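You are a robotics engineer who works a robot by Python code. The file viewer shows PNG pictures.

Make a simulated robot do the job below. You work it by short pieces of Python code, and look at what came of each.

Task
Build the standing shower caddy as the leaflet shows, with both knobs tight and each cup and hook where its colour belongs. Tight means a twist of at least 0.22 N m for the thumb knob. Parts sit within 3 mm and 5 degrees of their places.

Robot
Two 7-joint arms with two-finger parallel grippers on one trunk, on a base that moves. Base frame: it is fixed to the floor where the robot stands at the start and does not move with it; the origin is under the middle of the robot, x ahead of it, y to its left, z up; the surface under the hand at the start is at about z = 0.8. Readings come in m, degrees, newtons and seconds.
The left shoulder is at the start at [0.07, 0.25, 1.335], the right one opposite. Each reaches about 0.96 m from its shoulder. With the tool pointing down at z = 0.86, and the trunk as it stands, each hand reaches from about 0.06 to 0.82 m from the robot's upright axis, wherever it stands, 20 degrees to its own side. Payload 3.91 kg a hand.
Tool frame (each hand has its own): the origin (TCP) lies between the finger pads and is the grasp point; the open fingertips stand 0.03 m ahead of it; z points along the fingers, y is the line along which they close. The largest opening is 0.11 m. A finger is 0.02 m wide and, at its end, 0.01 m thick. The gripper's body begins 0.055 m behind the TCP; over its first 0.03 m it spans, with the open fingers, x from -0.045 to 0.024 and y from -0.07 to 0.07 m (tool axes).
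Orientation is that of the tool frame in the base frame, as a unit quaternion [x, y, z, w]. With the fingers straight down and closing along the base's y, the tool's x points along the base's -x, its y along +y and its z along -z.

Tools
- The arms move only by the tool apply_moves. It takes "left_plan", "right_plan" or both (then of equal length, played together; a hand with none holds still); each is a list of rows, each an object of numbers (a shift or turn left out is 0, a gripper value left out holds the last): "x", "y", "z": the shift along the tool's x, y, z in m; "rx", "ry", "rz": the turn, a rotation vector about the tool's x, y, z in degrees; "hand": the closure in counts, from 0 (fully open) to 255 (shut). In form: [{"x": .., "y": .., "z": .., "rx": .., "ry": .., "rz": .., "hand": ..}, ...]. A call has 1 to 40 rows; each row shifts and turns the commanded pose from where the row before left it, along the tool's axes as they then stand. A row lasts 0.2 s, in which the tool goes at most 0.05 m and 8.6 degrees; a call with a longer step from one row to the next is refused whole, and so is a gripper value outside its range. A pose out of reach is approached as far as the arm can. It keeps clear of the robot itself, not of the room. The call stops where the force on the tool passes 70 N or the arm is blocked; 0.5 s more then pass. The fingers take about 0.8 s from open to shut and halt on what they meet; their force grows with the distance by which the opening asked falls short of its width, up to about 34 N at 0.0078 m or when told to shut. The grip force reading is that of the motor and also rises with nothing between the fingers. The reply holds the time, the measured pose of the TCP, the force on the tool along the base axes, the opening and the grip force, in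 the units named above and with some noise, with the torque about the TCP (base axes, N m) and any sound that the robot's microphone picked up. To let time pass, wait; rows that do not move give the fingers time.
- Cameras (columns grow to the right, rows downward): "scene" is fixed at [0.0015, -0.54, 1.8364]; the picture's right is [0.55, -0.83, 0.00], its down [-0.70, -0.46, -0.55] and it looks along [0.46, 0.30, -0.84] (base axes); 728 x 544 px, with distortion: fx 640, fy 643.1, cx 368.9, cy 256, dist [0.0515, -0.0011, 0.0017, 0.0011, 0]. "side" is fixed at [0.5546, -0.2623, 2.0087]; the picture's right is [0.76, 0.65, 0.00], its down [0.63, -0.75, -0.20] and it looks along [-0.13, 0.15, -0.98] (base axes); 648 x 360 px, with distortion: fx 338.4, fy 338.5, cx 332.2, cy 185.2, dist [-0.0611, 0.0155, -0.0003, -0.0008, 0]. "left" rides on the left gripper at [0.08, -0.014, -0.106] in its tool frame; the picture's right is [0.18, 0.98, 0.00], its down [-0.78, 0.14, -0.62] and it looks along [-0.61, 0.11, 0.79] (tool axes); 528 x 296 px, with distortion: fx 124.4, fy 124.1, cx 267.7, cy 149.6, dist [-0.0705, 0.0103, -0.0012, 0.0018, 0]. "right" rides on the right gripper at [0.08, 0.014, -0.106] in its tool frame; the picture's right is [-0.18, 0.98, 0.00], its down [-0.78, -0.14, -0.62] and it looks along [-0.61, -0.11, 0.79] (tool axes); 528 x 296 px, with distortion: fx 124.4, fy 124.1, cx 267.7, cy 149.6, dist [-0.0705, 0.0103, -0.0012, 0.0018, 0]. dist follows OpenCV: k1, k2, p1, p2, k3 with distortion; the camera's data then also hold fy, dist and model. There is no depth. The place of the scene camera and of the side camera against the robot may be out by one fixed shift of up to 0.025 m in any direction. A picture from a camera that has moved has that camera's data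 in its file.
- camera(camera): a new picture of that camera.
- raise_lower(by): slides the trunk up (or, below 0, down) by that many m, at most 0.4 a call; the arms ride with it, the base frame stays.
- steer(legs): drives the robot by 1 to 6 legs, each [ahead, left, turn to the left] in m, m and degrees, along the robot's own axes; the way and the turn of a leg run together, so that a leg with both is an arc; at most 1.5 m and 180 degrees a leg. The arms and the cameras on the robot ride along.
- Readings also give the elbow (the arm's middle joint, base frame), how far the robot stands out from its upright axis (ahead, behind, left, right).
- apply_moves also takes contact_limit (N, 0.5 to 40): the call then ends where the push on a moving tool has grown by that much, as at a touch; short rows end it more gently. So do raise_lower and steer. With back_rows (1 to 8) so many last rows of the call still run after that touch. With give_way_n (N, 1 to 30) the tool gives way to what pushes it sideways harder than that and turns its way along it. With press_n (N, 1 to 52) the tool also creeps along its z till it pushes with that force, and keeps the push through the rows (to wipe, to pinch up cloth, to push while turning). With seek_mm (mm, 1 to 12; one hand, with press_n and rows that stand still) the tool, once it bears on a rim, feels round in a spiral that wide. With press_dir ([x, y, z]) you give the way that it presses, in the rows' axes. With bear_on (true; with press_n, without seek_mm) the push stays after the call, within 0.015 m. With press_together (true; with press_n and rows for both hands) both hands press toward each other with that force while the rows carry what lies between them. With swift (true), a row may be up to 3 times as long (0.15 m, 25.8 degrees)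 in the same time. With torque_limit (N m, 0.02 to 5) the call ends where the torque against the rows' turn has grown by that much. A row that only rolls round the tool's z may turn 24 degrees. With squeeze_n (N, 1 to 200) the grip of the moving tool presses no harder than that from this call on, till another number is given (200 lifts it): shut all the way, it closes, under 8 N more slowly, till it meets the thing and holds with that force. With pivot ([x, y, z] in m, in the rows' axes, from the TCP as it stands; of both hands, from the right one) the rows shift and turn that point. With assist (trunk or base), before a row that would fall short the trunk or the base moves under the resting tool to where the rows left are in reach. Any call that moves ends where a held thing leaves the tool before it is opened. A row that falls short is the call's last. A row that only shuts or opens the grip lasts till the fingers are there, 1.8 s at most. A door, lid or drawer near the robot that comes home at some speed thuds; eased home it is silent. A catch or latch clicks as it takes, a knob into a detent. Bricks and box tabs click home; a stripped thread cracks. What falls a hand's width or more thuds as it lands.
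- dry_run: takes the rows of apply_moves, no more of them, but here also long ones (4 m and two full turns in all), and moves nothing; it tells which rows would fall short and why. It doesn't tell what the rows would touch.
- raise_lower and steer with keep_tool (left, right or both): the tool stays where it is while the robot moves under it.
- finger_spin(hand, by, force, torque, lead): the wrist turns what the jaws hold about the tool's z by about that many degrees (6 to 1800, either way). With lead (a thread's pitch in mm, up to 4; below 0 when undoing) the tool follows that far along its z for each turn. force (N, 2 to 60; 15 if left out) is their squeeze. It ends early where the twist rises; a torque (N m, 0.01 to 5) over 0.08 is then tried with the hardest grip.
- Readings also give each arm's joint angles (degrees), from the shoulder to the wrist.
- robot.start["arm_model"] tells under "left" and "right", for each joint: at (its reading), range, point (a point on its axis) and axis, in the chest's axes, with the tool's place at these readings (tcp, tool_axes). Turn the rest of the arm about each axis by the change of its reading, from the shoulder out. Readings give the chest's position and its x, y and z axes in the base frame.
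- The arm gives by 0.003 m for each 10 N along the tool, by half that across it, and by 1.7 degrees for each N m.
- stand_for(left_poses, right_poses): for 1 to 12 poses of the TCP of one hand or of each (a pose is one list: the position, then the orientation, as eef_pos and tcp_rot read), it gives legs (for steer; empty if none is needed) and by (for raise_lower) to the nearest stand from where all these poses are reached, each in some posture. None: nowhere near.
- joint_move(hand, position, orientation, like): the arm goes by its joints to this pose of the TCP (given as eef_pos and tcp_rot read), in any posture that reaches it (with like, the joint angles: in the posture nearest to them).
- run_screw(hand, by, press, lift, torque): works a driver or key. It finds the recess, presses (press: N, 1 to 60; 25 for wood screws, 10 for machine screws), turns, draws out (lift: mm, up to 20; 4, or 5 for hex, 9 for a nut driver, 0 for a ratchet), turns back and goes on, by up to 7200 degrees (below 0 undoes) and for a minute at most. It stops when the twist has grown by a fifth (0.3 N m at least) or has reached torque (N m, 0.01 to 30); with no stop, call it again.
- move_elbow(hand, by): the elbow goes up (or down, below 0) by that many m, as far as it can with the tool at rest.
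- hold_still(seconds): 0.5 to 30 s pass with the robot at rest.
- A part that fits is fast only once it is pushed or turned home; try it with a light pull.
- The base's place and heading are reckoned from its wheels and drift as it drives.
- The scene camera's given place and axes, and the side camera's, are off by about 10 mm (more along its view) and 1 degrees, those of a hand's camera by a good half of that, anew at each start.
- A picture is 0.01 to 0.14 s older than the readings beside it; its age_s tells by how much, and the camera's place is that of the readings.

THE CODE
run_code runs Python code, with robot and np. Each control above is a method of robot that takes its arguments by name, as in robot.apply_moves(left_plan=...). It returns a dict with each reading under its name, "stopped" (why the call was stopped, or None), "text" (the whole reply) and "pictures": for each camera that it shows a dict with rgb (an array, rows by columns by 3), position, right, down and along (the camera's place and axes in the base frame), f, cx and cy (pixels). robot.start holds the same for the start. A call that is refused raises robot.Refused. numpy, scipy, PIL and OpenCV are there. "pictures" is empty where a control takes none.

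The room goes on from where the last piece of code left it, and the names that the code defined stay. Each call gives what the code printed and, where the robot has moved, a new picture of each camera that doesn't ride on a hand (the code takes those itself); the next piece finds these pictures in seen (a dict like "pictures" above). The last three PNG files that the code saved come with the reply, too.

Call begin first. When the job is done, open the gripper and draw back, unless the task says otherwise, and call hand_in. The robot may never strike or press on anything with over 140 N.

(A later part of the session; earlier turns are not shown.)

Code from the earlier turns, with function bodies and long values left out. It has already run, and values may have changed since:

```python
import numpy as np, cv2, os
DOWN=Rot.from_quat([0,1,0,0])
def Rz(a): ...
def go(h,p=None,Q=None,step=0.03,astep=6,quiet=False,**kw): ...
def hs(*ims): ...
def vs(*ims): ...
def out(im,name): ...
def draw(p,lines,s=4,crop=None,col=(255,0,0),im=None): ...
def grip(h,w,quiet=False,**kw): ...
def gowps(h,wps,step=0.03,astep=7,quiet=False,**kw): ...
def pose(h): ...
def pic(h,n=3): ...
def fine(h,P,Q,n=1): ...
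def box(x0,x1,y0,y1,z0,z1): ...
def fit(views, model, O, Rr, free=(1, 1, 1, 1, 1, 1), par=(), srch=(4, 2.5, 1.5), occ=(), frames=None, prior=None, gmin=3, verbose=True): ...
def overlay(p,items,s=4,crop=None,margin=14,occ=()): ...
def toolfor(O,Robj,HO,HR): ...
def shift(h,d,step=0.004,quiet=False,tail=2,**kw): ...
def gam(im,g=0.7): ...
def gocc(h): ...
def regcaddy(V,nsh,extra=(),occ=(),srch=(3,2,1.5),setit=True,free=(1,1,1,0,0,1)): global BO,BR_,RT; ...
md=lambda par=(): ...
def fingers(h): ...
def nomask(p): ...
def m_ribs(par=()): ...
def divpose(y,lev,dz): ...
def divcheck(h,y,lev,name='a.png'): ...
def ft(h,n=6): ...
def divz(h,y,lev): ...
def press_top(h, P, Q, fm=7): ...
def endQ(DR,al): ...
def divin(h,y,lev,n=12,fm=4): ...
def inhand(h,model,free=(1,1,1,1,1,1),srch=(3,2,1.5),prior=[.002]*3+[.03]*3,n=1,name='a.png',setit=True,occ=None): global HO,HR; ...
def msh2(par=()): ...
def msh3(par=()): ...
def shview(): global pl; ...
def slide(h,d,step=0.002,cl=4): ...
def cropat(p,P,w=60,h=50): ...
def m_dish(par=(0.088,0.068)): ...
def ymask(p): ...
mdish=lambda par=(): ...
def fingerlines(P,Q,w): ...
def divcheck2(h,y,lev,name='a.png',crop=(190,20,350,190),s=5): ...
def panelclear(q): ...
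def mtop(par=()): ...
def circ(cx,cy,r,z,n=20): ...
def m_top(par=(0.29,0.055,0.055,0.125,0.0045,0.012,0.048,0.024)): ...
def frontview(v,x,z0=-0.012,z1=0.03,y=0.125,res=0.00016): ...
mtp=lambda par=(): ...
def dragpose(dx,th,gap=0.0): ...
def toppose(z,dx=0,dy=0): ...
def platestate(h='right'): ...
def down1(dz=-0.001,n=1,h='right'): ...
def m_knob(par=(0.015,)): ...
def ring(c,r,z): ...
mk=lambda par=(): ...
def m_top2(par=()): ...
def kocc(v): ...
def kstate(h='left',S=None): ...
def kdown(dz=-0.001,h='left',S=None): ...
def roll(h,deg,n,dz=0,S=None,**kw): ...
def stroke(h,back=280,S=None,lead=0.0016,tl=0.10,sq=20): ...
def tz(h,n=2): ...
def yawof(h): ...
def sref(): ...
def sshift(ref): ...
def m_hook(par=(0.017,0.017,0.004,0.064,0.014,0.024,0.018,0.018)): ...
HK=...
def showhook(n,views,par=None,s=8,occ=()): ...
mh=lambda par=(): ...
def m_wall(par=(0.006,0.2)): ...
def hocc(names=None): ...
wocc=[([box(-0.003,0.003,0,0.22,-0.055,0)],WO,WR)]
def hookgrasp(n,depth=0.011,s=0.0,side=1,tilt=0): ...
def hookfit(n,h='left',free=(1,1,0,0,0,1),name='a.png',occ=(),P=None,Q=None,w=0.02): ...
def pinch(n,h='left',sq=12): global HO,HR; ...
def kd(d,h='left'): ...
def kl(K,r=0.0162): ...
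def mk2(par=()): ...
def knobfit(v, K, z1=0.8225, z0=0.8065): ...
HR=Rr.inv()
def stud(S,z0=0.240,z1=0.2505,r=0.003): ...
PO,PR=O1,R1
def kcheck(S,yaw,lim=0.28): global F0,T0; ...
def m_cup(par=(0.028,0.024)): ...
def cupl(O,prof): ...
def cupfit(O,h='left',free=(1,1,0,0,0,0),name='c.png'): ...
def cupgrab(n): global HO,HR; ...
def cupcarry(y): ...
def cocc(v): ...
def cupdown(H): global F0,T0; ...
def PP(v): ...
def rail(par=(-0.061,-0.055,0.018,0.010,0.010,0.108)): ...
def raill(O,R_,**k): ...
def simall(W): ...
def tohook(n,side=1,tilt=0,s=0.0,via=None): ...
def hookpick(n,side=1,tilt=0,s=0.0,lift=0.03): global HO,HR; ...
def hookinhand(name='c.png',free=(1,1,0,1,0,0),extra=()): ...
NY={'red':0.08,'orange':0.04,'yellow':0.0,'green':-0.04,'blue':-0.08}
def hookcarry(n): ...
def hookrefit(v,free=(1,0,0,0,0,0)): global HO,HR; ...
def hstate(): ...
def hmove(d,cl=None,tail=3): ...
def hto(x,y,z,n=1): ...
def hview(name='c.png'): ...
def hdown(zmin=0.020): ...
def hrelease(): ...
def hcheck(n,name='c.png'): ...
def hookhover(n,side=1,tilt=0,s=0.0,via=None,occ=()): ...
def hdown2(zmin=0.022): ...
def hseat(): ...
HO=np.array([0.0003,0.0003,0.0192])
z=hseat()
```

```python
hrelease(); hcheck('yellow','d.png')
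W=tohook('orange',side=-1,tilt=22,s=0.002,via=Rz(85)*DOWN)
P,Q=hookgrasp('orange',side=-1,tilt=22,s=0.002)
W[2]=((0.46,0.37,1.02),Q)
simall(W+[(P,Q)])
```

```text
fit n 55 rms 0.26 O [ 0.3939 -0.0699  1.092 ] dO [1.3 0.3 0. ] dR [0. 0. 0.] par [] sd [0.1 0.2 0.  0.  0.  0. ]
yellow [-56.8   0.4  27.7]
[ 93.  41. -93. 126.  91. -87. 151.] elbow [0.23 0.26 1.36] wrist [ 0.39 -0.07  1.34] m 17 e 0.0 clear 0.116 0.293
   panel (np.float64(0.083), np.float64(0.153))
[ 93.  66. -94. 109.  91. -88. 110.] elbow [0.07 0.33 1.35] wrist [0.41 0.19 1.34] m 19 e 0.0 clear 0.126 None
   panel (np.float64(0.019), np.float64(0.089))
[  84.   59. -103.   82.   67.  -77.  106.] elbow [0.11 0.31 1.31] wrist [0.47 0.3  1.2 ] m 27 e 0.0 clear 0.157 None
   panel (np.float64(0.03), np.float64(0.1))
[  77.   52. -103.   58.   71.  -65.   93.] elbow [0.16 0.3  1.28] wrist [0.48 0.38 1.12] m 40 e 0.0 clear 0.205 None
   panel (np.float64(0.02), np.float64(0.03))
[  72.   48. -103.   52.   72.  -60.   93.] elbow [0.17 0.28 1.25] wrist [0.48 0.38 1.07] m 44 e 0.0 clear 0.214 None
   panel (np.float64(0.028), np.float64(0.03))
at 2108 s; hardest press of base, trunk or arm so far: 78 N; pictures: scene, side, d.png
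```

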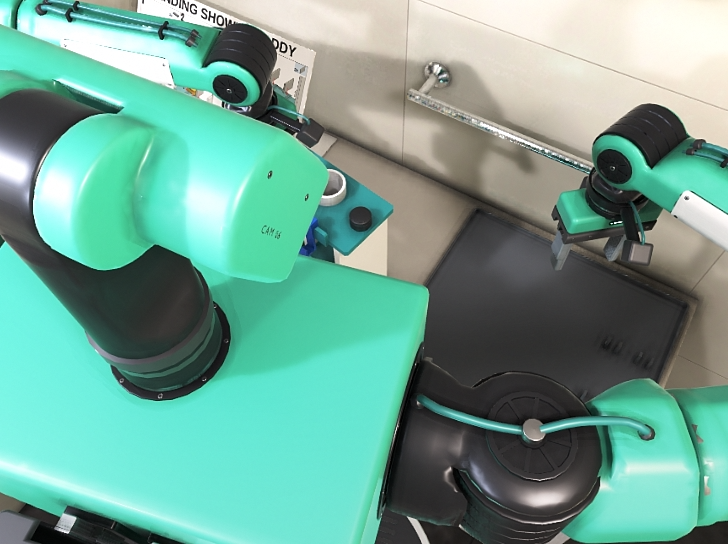

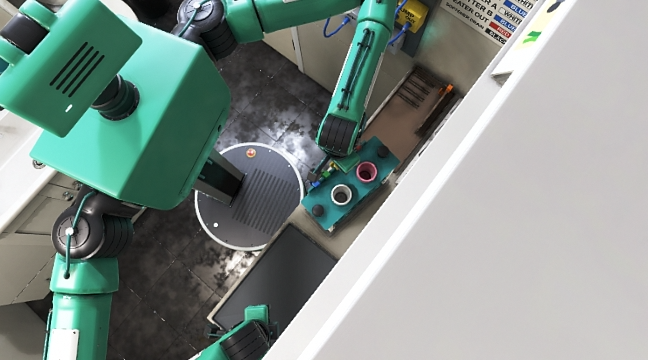

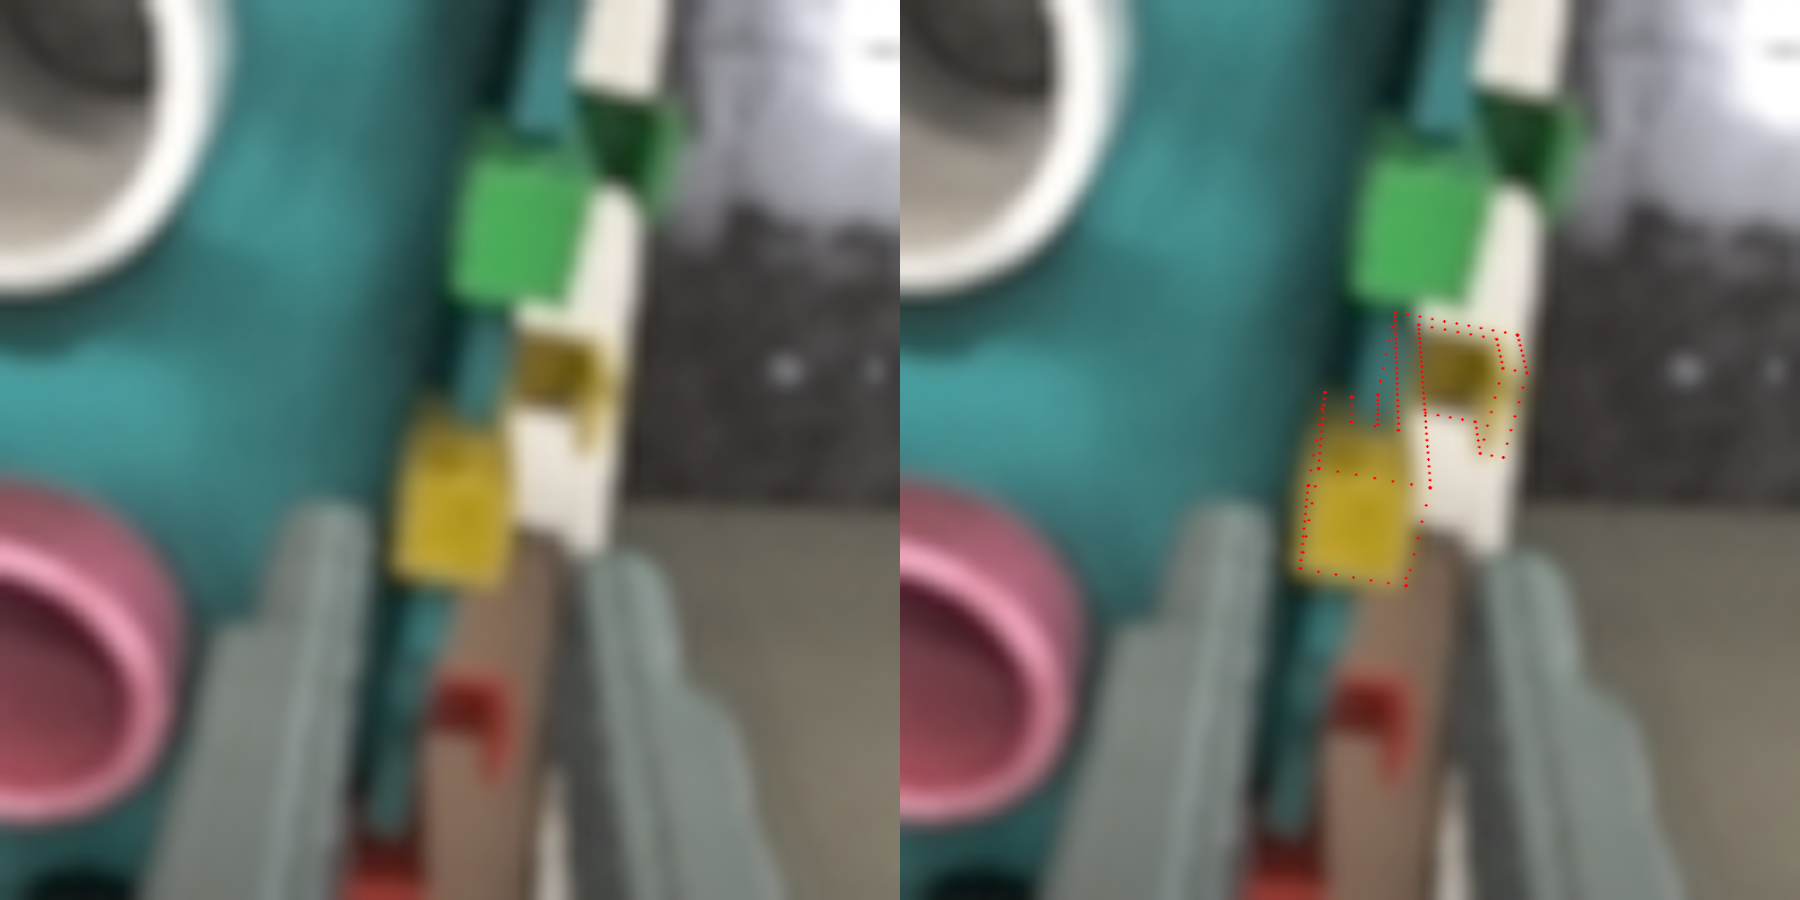

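```python
grip('left',0.023,quiet=True)
gowps('left',W[:3],step=0.025,quiet=True)
r=go('left',*W[3],step=0.012,contact_limit=4)
assert not r['stopped']
r=go('left',P+[0,0,0.026],Q,step=0.005,contact_limit=3); print(fine('left',P+[0,0,0.026],Q))
O1,R1,v=hookfit('orange',P=P,Q=Q,w=0.023,name='c.png',occ=wocc if isinstance(wocc,list) else wocc())
```

```text
left t 2120.5 p [0.4795 0.4509 0.9499] z [-0.024  0.374 -0.927] x [ 0.066 -0.925 -0.375] F [0.9, 0.5, 0.5] T [-0.02, 0.0, 0.02] w 0.023 g 0.0 stop: None
left t 2122.4 p [0.4798 0.4502 0.9242] z [-0.024  0.377 -0.926] x [ 0.066 -0.924 -0.378] F [0.0, -0.4, -0.3] T [-0.01, 0.0, -0.02] w 0.023 g 0.0 stop: None
(array([-0.2,  0.2, -0.4]), array([-0.55,  0.08, -0.19]))
fit n 49 rms 0.26 O [0.4787 0.4606 0.8813] dO [ 0.4 -0.   0. ] dR [ 0.    0.   -1.49] par [] sd [ 0.1  0.3  0.   0.   0.  12.1]
at 2123 s; hardest press of base, trunk or arm so far: 78 N; pictures: scene, side, c.png
```

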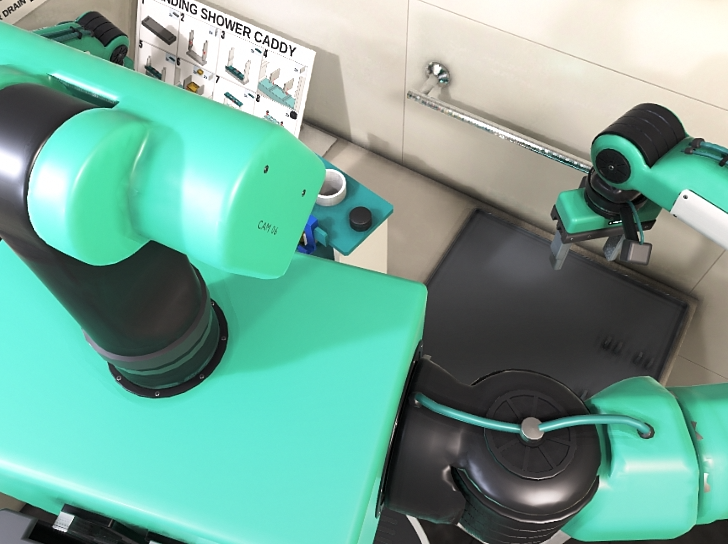

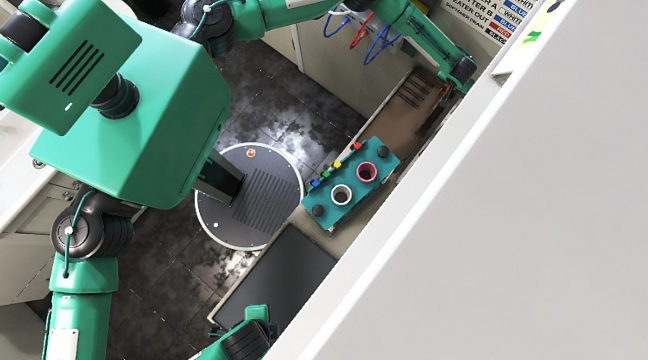

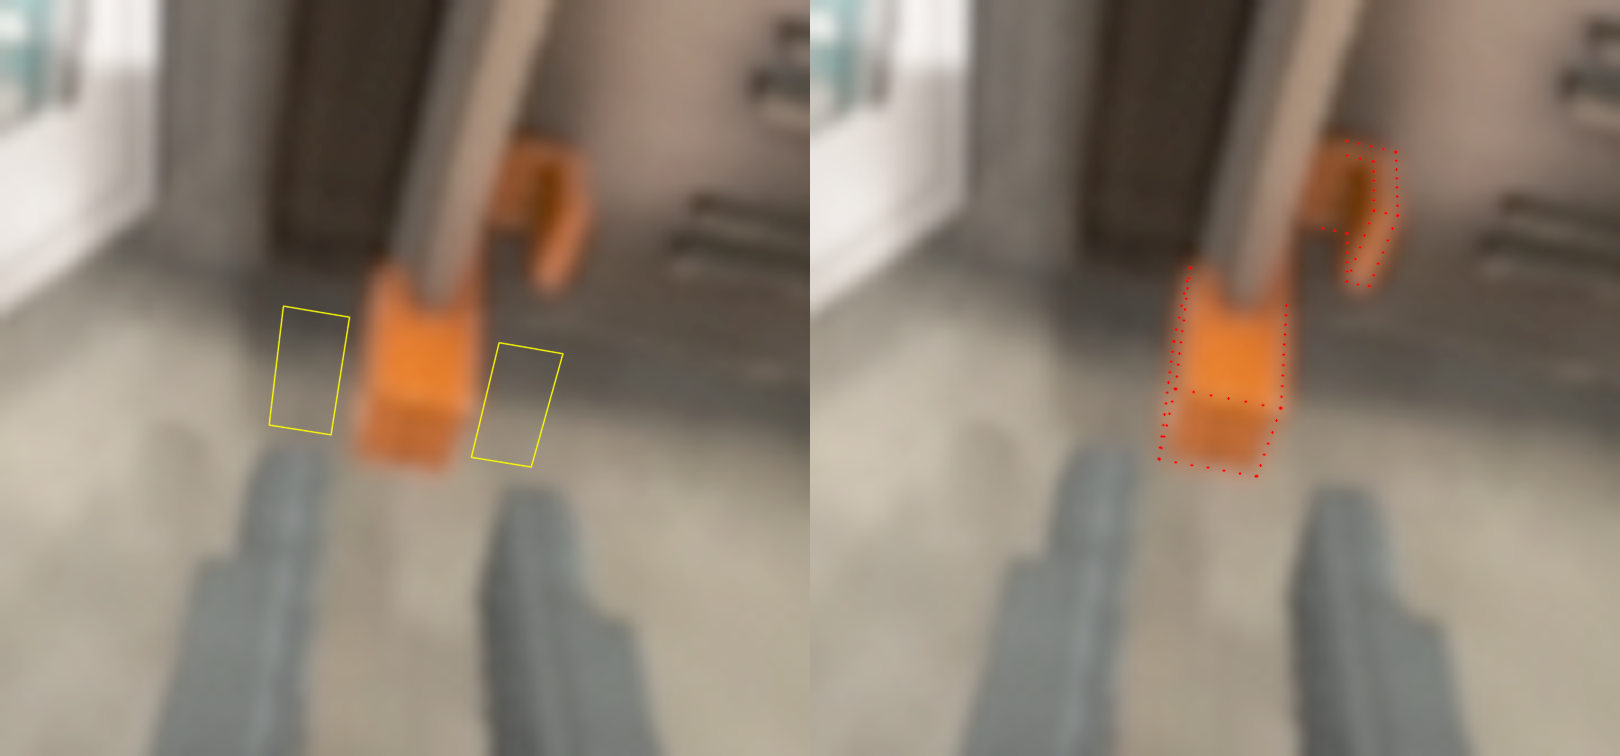

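```python
HK['orange']=(np.array([0.4786,0.4606,0.8813]),Rz(2.6))
ok=hookpick('orange',side=-1,tilt=22,s=0.002,lift=0.02); print(ok)
v=hookinhand()
W=hookcarry('orange')
p,Rr=pose('left')
W=[(p+[-0.012,-0.005,0.01],Rr),(p+[-0.02,-0.05,0.085],Rr),((0.43,0.30,1.08),W[1][1])]+W[1:]
P,Q=toolfor(PP((-0.058,NY['orange'],0.028)),PR,HO,HR)
simall(W+[(P,Q)])
```

```text
left t 2126.1 p [0.4781 0.4502 0.8984] z [-0.019  0.374 -0.927] x [ 0.039 -0.926 -0.375] F [0.3, -0.3, -0.1] T [0.0, -0.02, 0.02] w 0.023 g 0.0 stop: None
(array([-0.1,  0.1, -0.2]), array([ 0.1 ,  0.11, -0.14]))
left t 2127.7 p [0.4792 0.4521 0.8968] z [-0.016  0.369 -0.929] x [ 0.037 -0.928 -0.37 ] F [0.9, -0.6, -0.7] T [-0.01, 0.02, 0.03] w 0.0147 g 9.5 stop: None
[-0.0023  0.      0.0186]
left t 2130.0 p [0.4789 0.4504 0.9192] z [-0.014  0.372 -0.928] x [ 0.041 -0.927 -0.372] F [-1.3, 0.1, 0.4] T [-0.05, 0.08, 0.03] w 0.0147 g 10.0 stop: None
True
[  73.   53. -100.   61.   68.  -64.   93.] elbow [0.14 0.3  1.26] wrist [0.47 0.38 1.1 ] m 47 e 0.0 clear 0.224 None
   panel (np.float64(0.018), np.float64(0.035))
[  80.   59. -100.   77.   66.  -74.  100.] elbow [0.11 0.32 1.3 ] wrist [0.46 0.33 1.18] m 41 e 0.0 clear 0.219 None
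   panel (np.float64(0.03), np.float64(0.08))
[ 87.  66. -98. 101.  65. -85. 105.] elbow [0.07 0.33 1.32] wrist [0.42 0.23 1.26] m 30 e 0.0 clear 0.16 None
   panel (np.float64(0.019), np.float64(0.089))
[ 94.  67. -95. 118.  71. -98. 116.] elbow [0.06 0.33 1.35] wrist [0.38 0.14 1.34] m 17 e 0.0 clear 0.146 None
   panel (np.float64(0.018), np.float64(0.088))
[  91.   38.  -92.  132.   82. -109.  159.] elbow [0.25 0.25 1.34] wrist [ 0.35 -0.11  1.33] m 6 e 0.0 clear 0.127 0.324
   panel (np.float64(0.095), np.float64(0.165))
[  87.   35.  -96.  125.   75. -105.  156.] elbow [0.26 0.24 1.32] wrist [ 0.39 -0.11  1.29] m 7 e 0.0 clear 0.077 0.27
   panel (np.float64(0.108), np.float64(0.178))
at 2130 s; hardest press of base, trunk or arm so far: 78 N; pictures: scene, side, c.png
```

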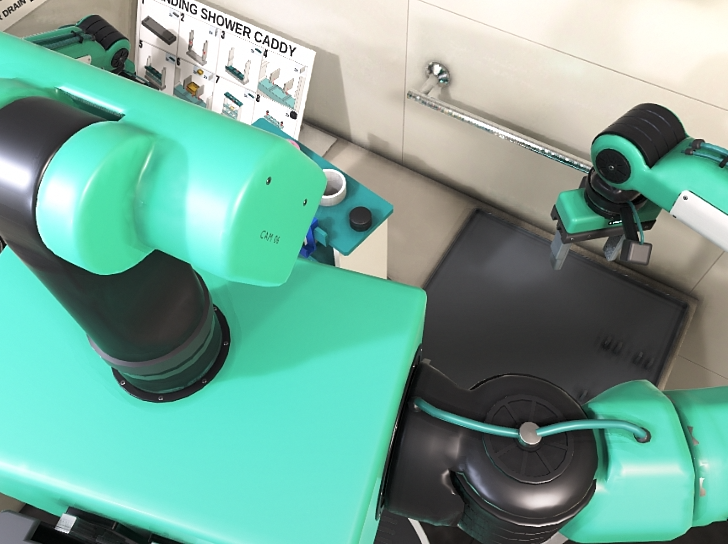

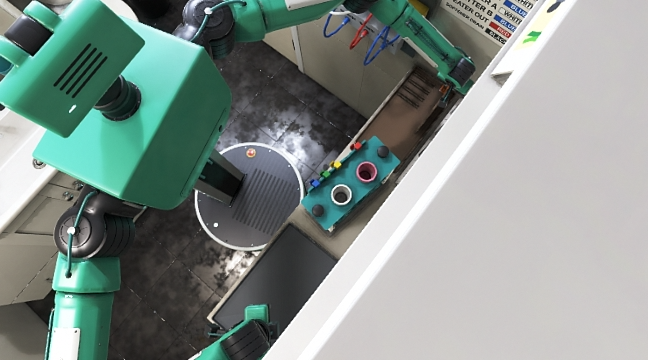

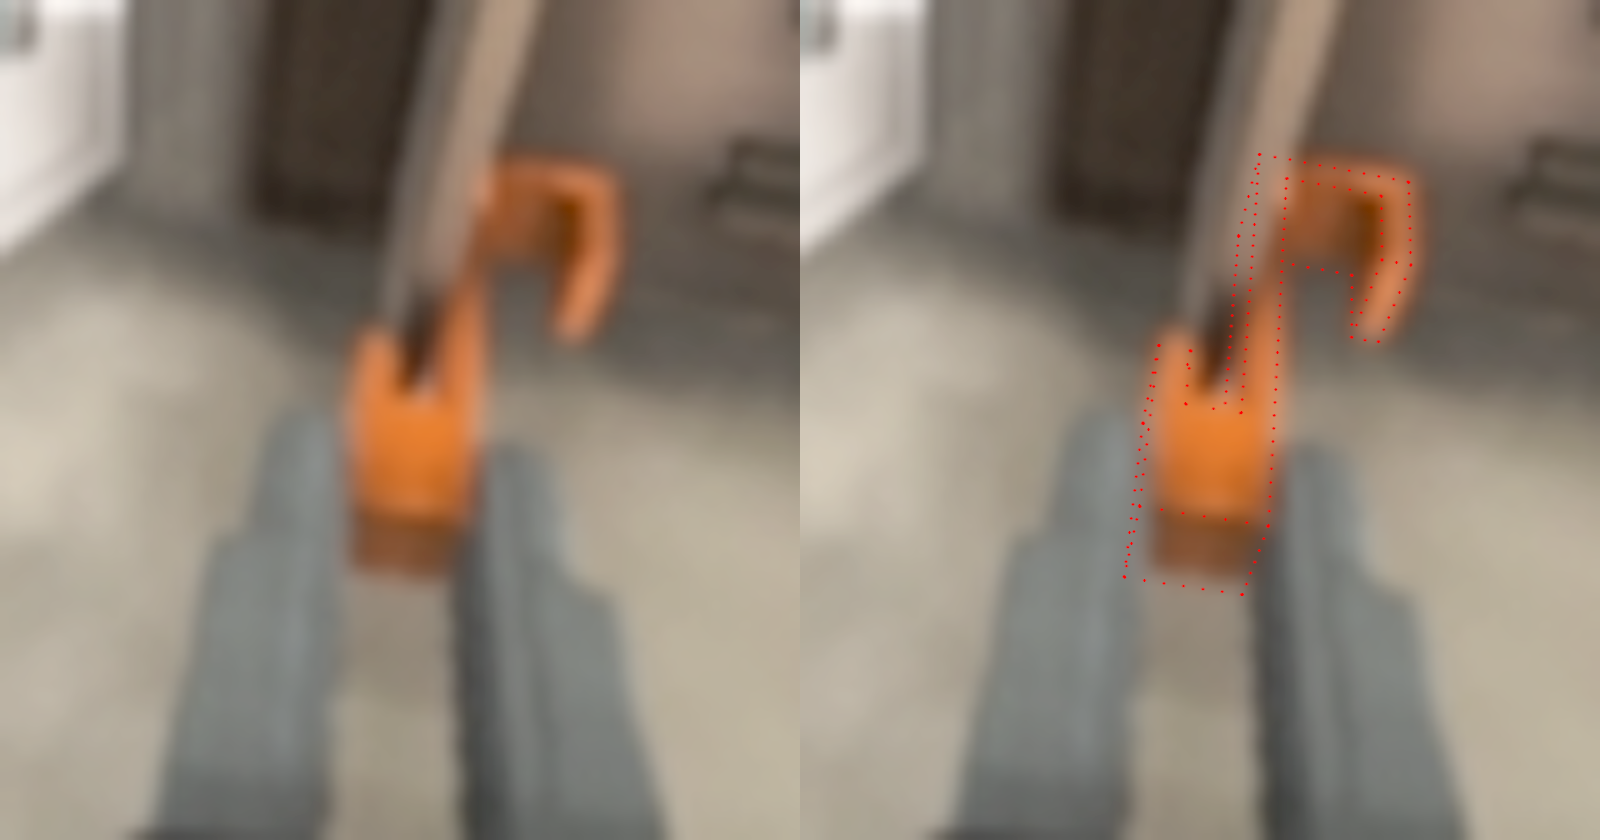

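```python
r=go('left',*W[0],step=0.004,contact_limit=3); assert not r['stopped']
r=go('left',*W[1],step=0.012,contact_limit=4); assert not r['stopped']
P,Q=toolfor(PP((-0.088,NY['orange'],0.066)),PR,HO,HR)
gowps('left',W[2:4]+[(toolfor(PP((-0.095,0.10,0.070)),PR,HO,HR)),(P,Q)],step=0.025)
P,Q=toolfor(PP((-0.080,NY['orange'],0.052)),PR,HO,HR); r=go('left',P,Q,step=0.01,contact_limit=3); print(r['left_joint angles'])
v=hookinhand()
print(HO)
Oh=hookrefit(v,(1,1,0,0,0,0))[0]; hookrefit(v,(1,1,1,0,1,0)); print(HR.as_matrix().round(3))
```

```text
left t 2131.6 p [0.4674 0.4464 0.9272] z [-0.014  0.372 -0.928] x [ 0.042 -0.927 -0.372] F [-0.6, -0.5, -0.2] T [0.02, -0.01, -0.01] w 0.0147 g 9.8 stop: None
left t 2135.6 p [0.4598 0.4008 1.0043] z [-0.011  0.375 -0.927] x [ 0.041 -0.926 -0.375] F [-0.7, 0.1, -0.9] T [0.0, -0.01, 0.01] w 0.0147 g 9.8 stop: None
left t 2143.0 p [ 0.3651 -0.0367  1.1503] z [ 0.032  0.365 -0.93 ] x [-0.106 -0.924 -0.367] F [0.9, -0.4, 0.6] T [0.01, -0.01, 0.01] w 0.0147 g 9.5 stop: None
left t 2144.2 p [ 0.3715 -0.0358  1.1316] z [ 0.036  0.369 -0.929] x [-0.104 -0.923 -0.371] F [-1.1, 1.0, 1.2] T [-0.02, 0.01, -0.01] w 0.0147 g 9.7 stop: None
[97.0, 36.3, -101.7, 130.5, 82.0, -101.2, 159.6]
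[-0.0023  0.      0.0186]
fit n 74 rms 0.26 O [-0.0014  0.0005  0.0186] dO [0.8 0.5 0. ] dR [0. 0. 0.] par [] sd [0.2 0.1 0.  0.  0.  0. ]
fit n 71 rms 0.23 O [-0.0024  0.0008  0.02  ] dO [-0.1  0.8  1.5] dR [0.   0.48 0.  ] par [] sd [ 0.7  0.2  1.1  0.  10.4  0. ]
[[-0.001 -0.929 -0.37 ]
 [-1.     0.     0.002]
 [-0.002  0.37  -0.929]]
at 2144 s; hardest press of base, trunk or arm so far: 78 N; pictures: scene, side, c.png
```

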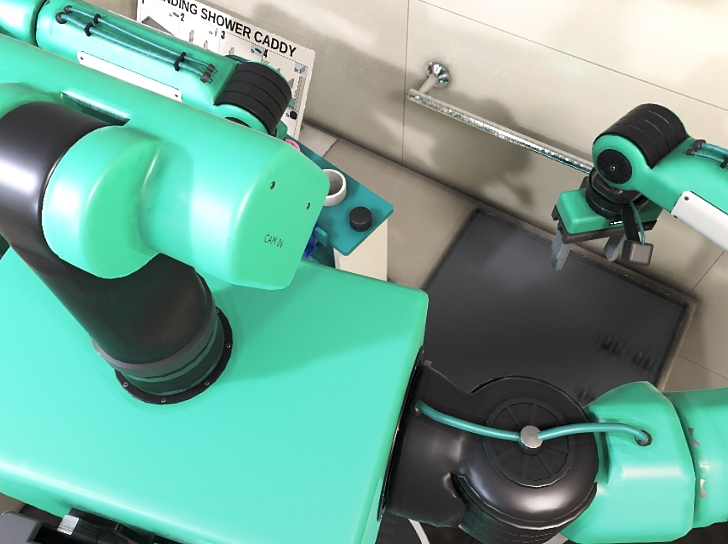

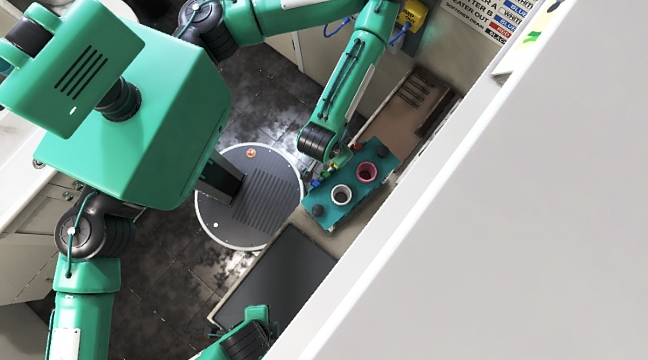

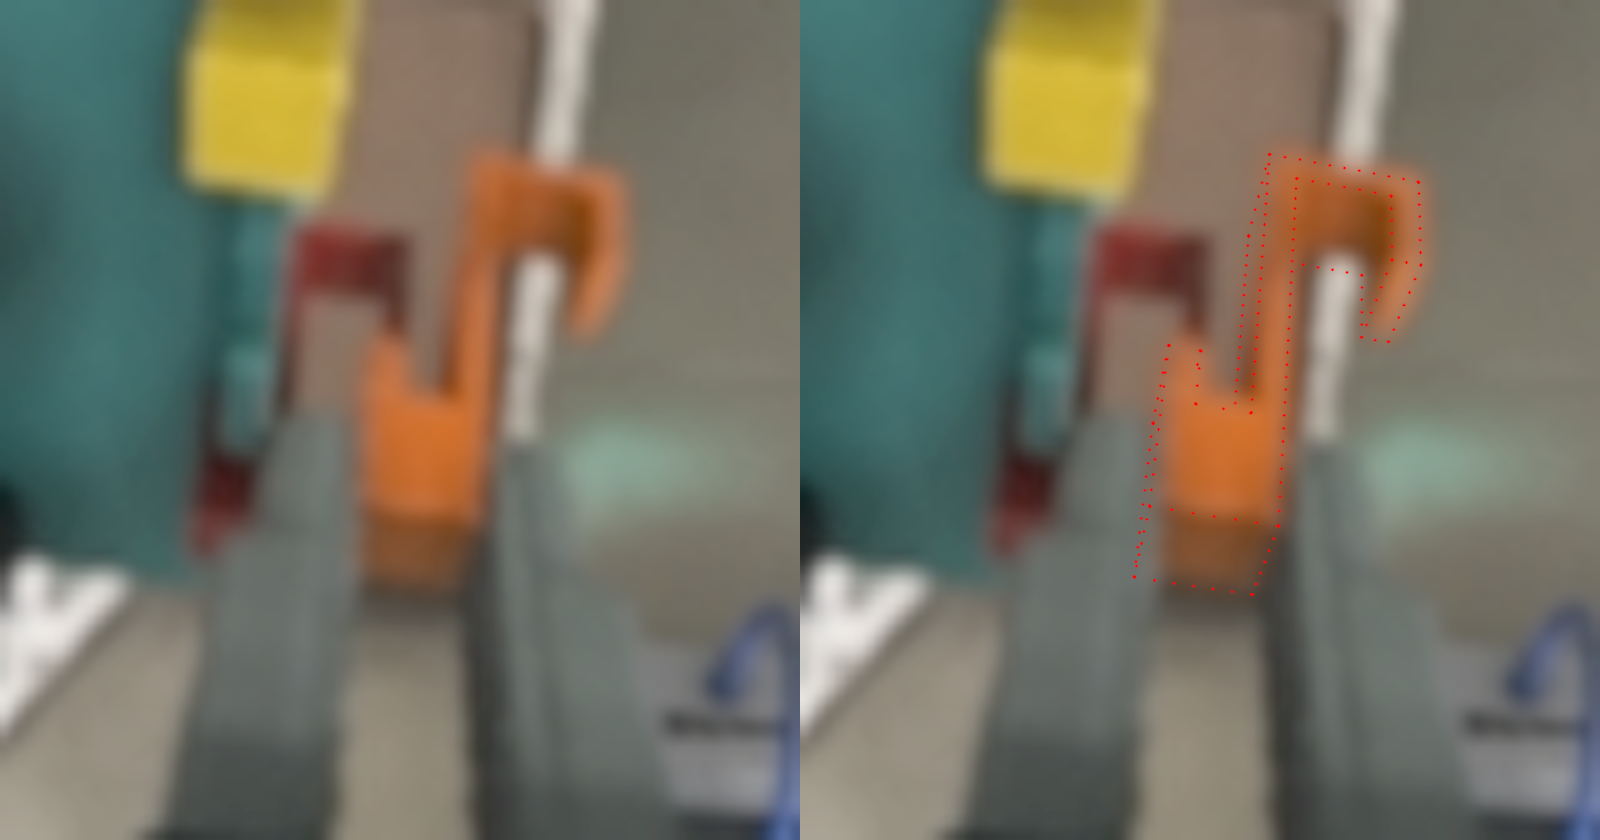

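```python
HO=np.array([-0.0019,0.0004,0.0193])
F0,T0=ft('left',3)
hto(-0.0605,NY['orange'],0.047)
print(hto(-0.0573,NY['orange'],0.044,2))
def hdown3(zmin=0.022):
    for i in range(30):
        z=hstate()[2]/1000
        F,r=hmove([0,0,-0.0015 if z>0.0305 else -0.001],cl=4)
        if F[2]>2 or r['stopped'] or z<zmin: break
        if np.hypot(*F[:2])>1.6: hmove([np.clip(F[0]*0.0003,-.001,.001),np.clip(F[1]*0.0003,-.001,.001),0])
hdown3()
v=hview()
```

```text
(array([ 0.3,  0. , -0.1]), array([-0.01,  0.04,  0.13]))
[-57.2  40.5  43.5] F [ 0.2 -0.9 -0.1] T [0.01 0.   0.01]  []
[-56.5  39.5  41. ] F [ 0.7 -0.  -0.2] T [-0.   -0.02 -0.  ]  []
[-56.1  39.   40.2] F [-0.4  1.  -0.3] T [-0.07  0.    0.02]  []
[-57.2  39.1  37.6] F [ 0.6 -0.3  0.2] T [ 0.01 -0.01 -0.01]  []
[-57.1  39.7  35.8] F [-0.  -0.2  0.2] T [-0.04 -0.01 -0.  ]  []
[-56.5  39.5  34.2] F [ 0.6  0.1 -0.7] T [0.   0.02 0.02]  []
[-56.3  39.7  32.5] F [-0.4 -1.1 -1. ] T [-0.   -0.02 -0.02]  []
[-57.4  40.3  32.1] F [ 1.1 -0.6  0.1] T [-0.01  0.01 -0.01]  []
[-57.8  39.3  31.1] F [ 0.4 -0.6 -0.5] T [-0.   -0.02  0.05]  []
[-58.3  39.   29. ] F [ 1.1  0.1 -1.1] T [-0.04  0.   -0.01]  []
[-58.   39.5  28.7] F [-0.4  0.2  0.2] T [-0.02 -0.02  0.01]  []
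left t 2162.8 p [ 0.3967 -0.0404  1.1108] z [ 0.037  0.368 -0.929] x [-0.104 -0.923 -0.37 ] F [1.0, 0.4, -0.8] T [0.05, -0.03, 0.0] w 0.0147 g 9.8 stop: stopped in row 3 (left hand): the force on the tool changed by as much as was asked; the commanded pose now lies on the row's line, as far along as the tool got
[-57.7  39.5  28.9] F [ 1.2  0.2 -0.8] T [ 0.04 -0.03  0.01] stop []
at 2163 s; hardest press of base, trunk or arm so far: 78 N; pictures: scene, side, c.png
```

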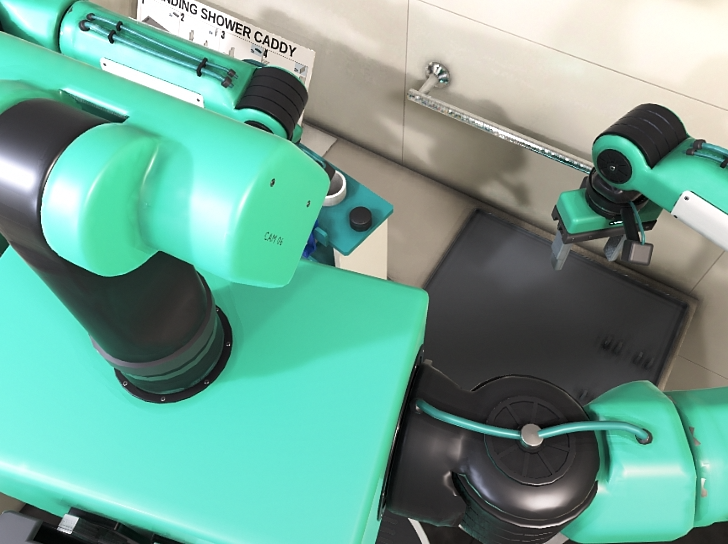

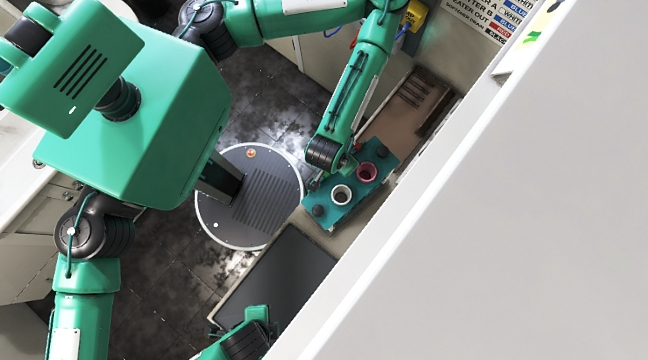

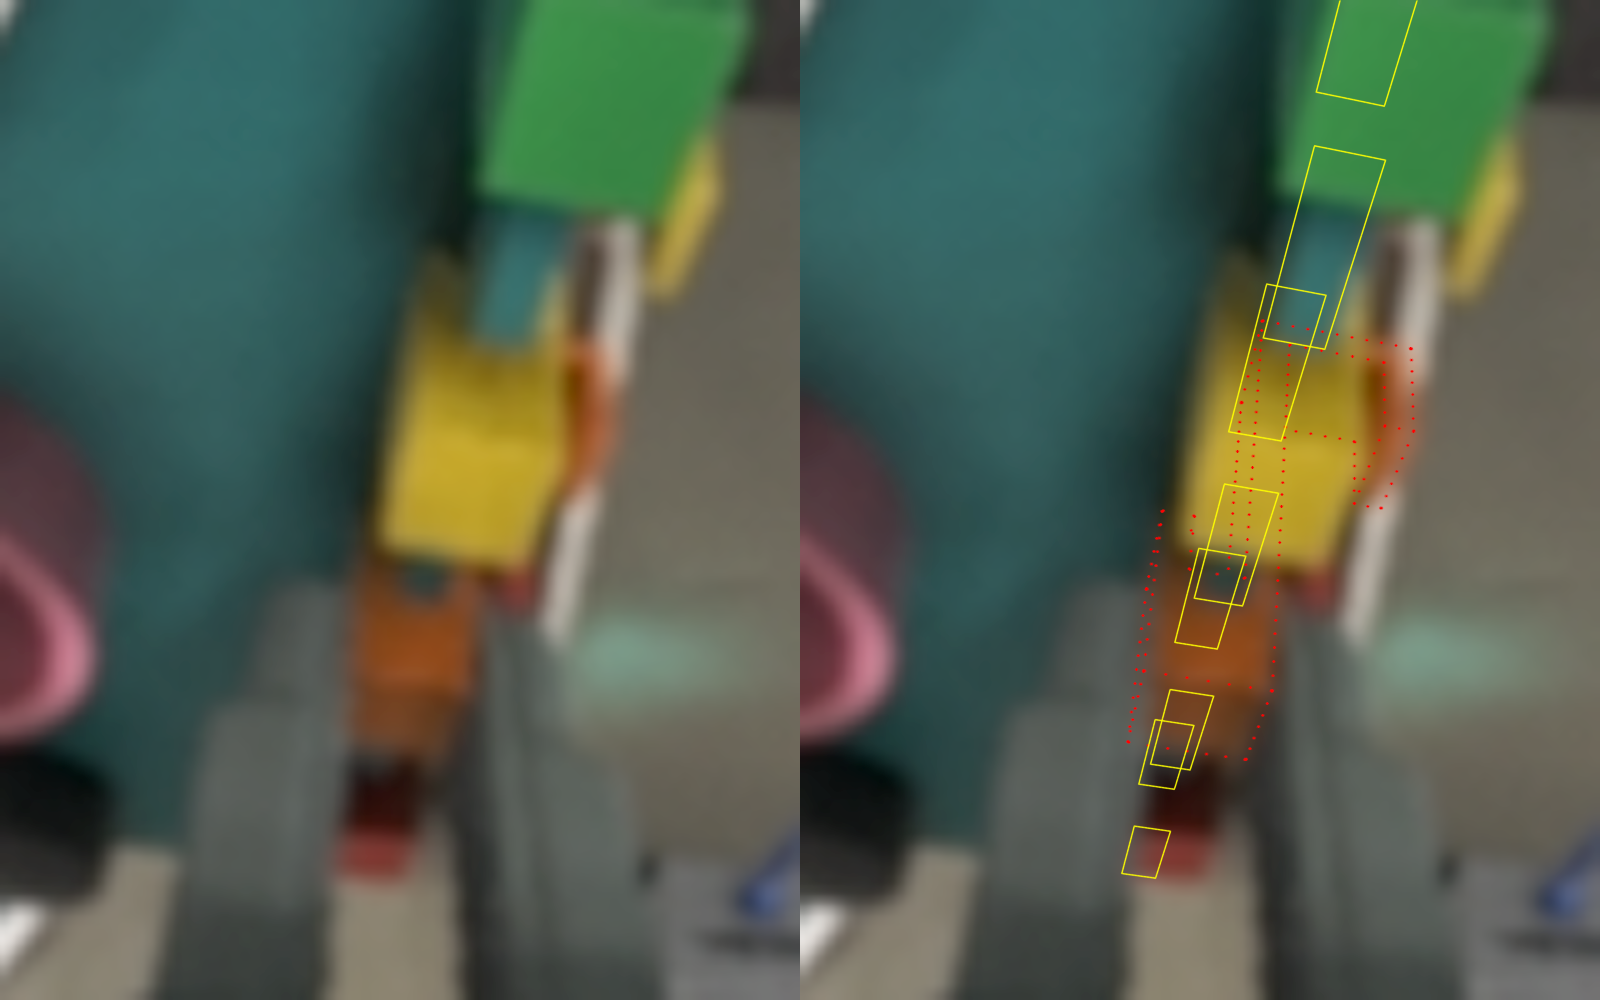

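```python
z=hseat(); print(z); assert z<30
hrelease()
shift('left',[0,0,0.015],quiet=True)
VF=[]
go('left',PP((-0.058,0.03,0.075)),PR*Rz(80)*DOWN,step=0.02,quiet=True)
grip('left',0.105,quiet=True)
for w in [(PP((-0.058,0.05,0.075)),PR*Rz(88)*DOWN),(PP((-0.04,0.0,0.075)),PR*DOWN),(PP((-0.058,-0.06,0.075)),PR*Rz(-90)*DOWN)]:
    go('left',*w,step=0.02,quiet=True); VF.append(nomask(pic('left')))
ims=[gam(draw(v,[],4.4,(165,0,375,160)),0.85) for v in VF]
out(vs(hs(*ims[:2]),hs(ims[2],gam(overlay(VF[1],[(mh(),PP((-0.0573,NY[n],0.028)),PR) for n in NY],4.4,(165,0,375,160)),0.85))),'c.png')
```

```text
[-57.8  39.4  28.7] F [0.4 0.9 1.6] T [ 0.05 -0.01  0.04]  []
[-57.5  38.7  28.8] F [0.5 0.2 4.4] T [0.08 0.03 0.01]  []
[-58.2  38.9  28.6] F [ 0.9 -0.7  2.1] T [ 0.04 -0.02 -0.01]  []
28.8
at 2181 s; hardest press of base, trunk or arm so far: 78 N; pictures: scene, side, c.png
```

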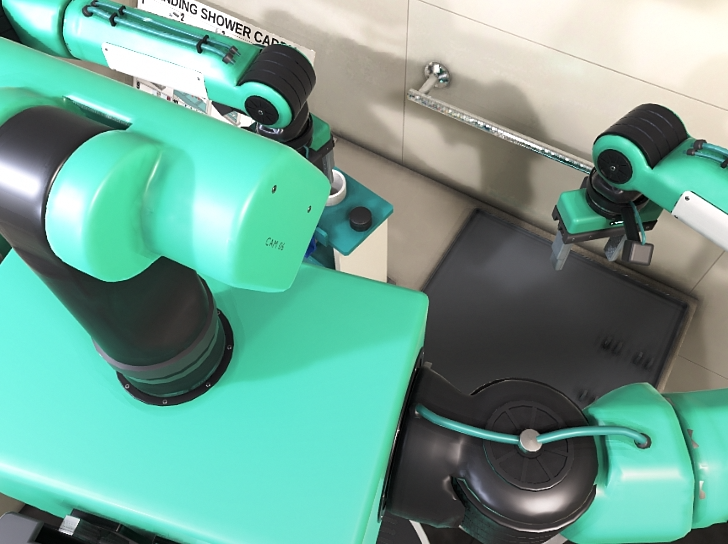

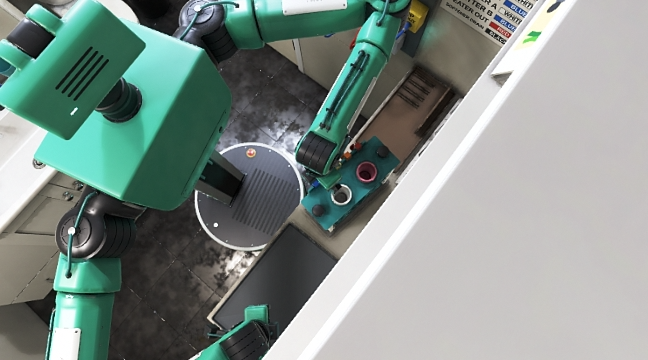

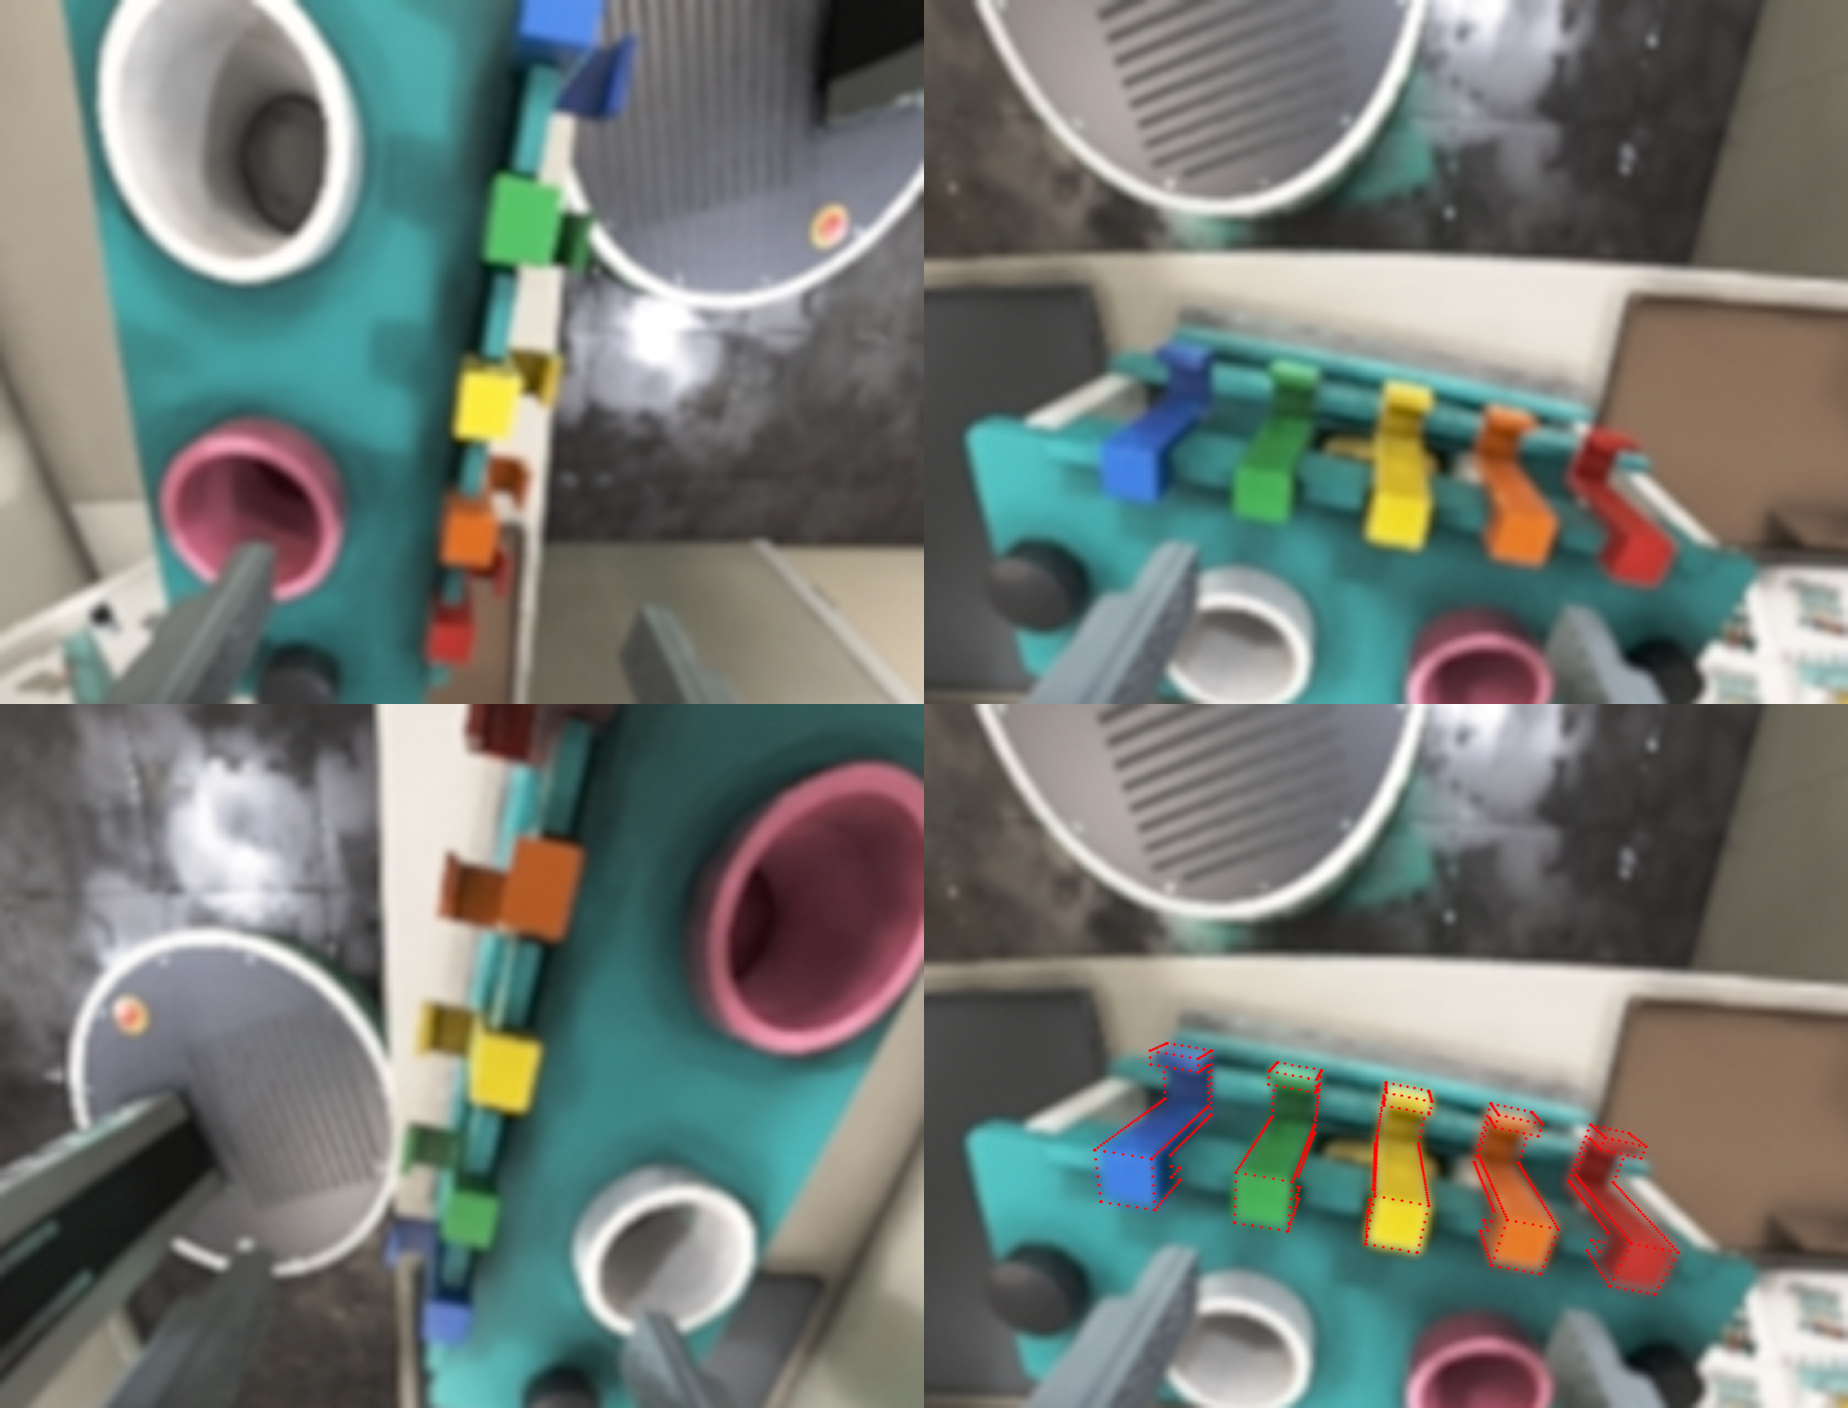

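```python
hp2=np.array([0.0155,0.0147,0.0034,0.0655,0.0165,0.0255,0.0178,0.0175])
mh2=lambda par=():m_hook(hp2)
rocc=[([box(-0.0595,-0.0555,-0.108,0.108,-0.006,0.008),box(-0.055,0.055,-0.14,0.14,-0.009,-0.002)],PO,PR)]
def vocc(v): return [([box(-.01,.01,s*0.0525,s*0.07,-.06,.03) for s in(1,-1)],v['tp'],v['tR'])]
HF={}
for n in NY:
    oc=rocc+[(mh2()[0],PP((-0.0573,NY[m],0.028)),PR) for m in NY if m!=n]
    O1,R1,_=fit(VF,mh2,PP((-0.0573,NY[n],0.028)),PR,occ=oc,srch=(1.5,1.2,1.0),prior=[.003]*3+[.06]*3,verbose=False)
    HF[n]=(O1,R1); print(n,np.round(PR.inv().apply(O1-PO)*1000,1),np.round((PR.inv()*R1).as_rotvec(degrees=True),1))
```

```text
red [-59.1  77.3  30.4] [ 1.9 -2.4  0.2]
orange [-58.4  39.4  27.7] [ 0.1 -1.9 -0.2]
yellow [-57.5  -0.3  27.4] [ 0.9 -0.1  1.8]
green [-57.5 -40.9  25.8] [-0.1 -0.8 -1. ]
blue [-58.  -79.   27.4] [-1.  -0.9 -2.5]
at 2181 s; hardest press of base, trunk or arm so far: 78 N; pictures: none, as the robot has not moved
```

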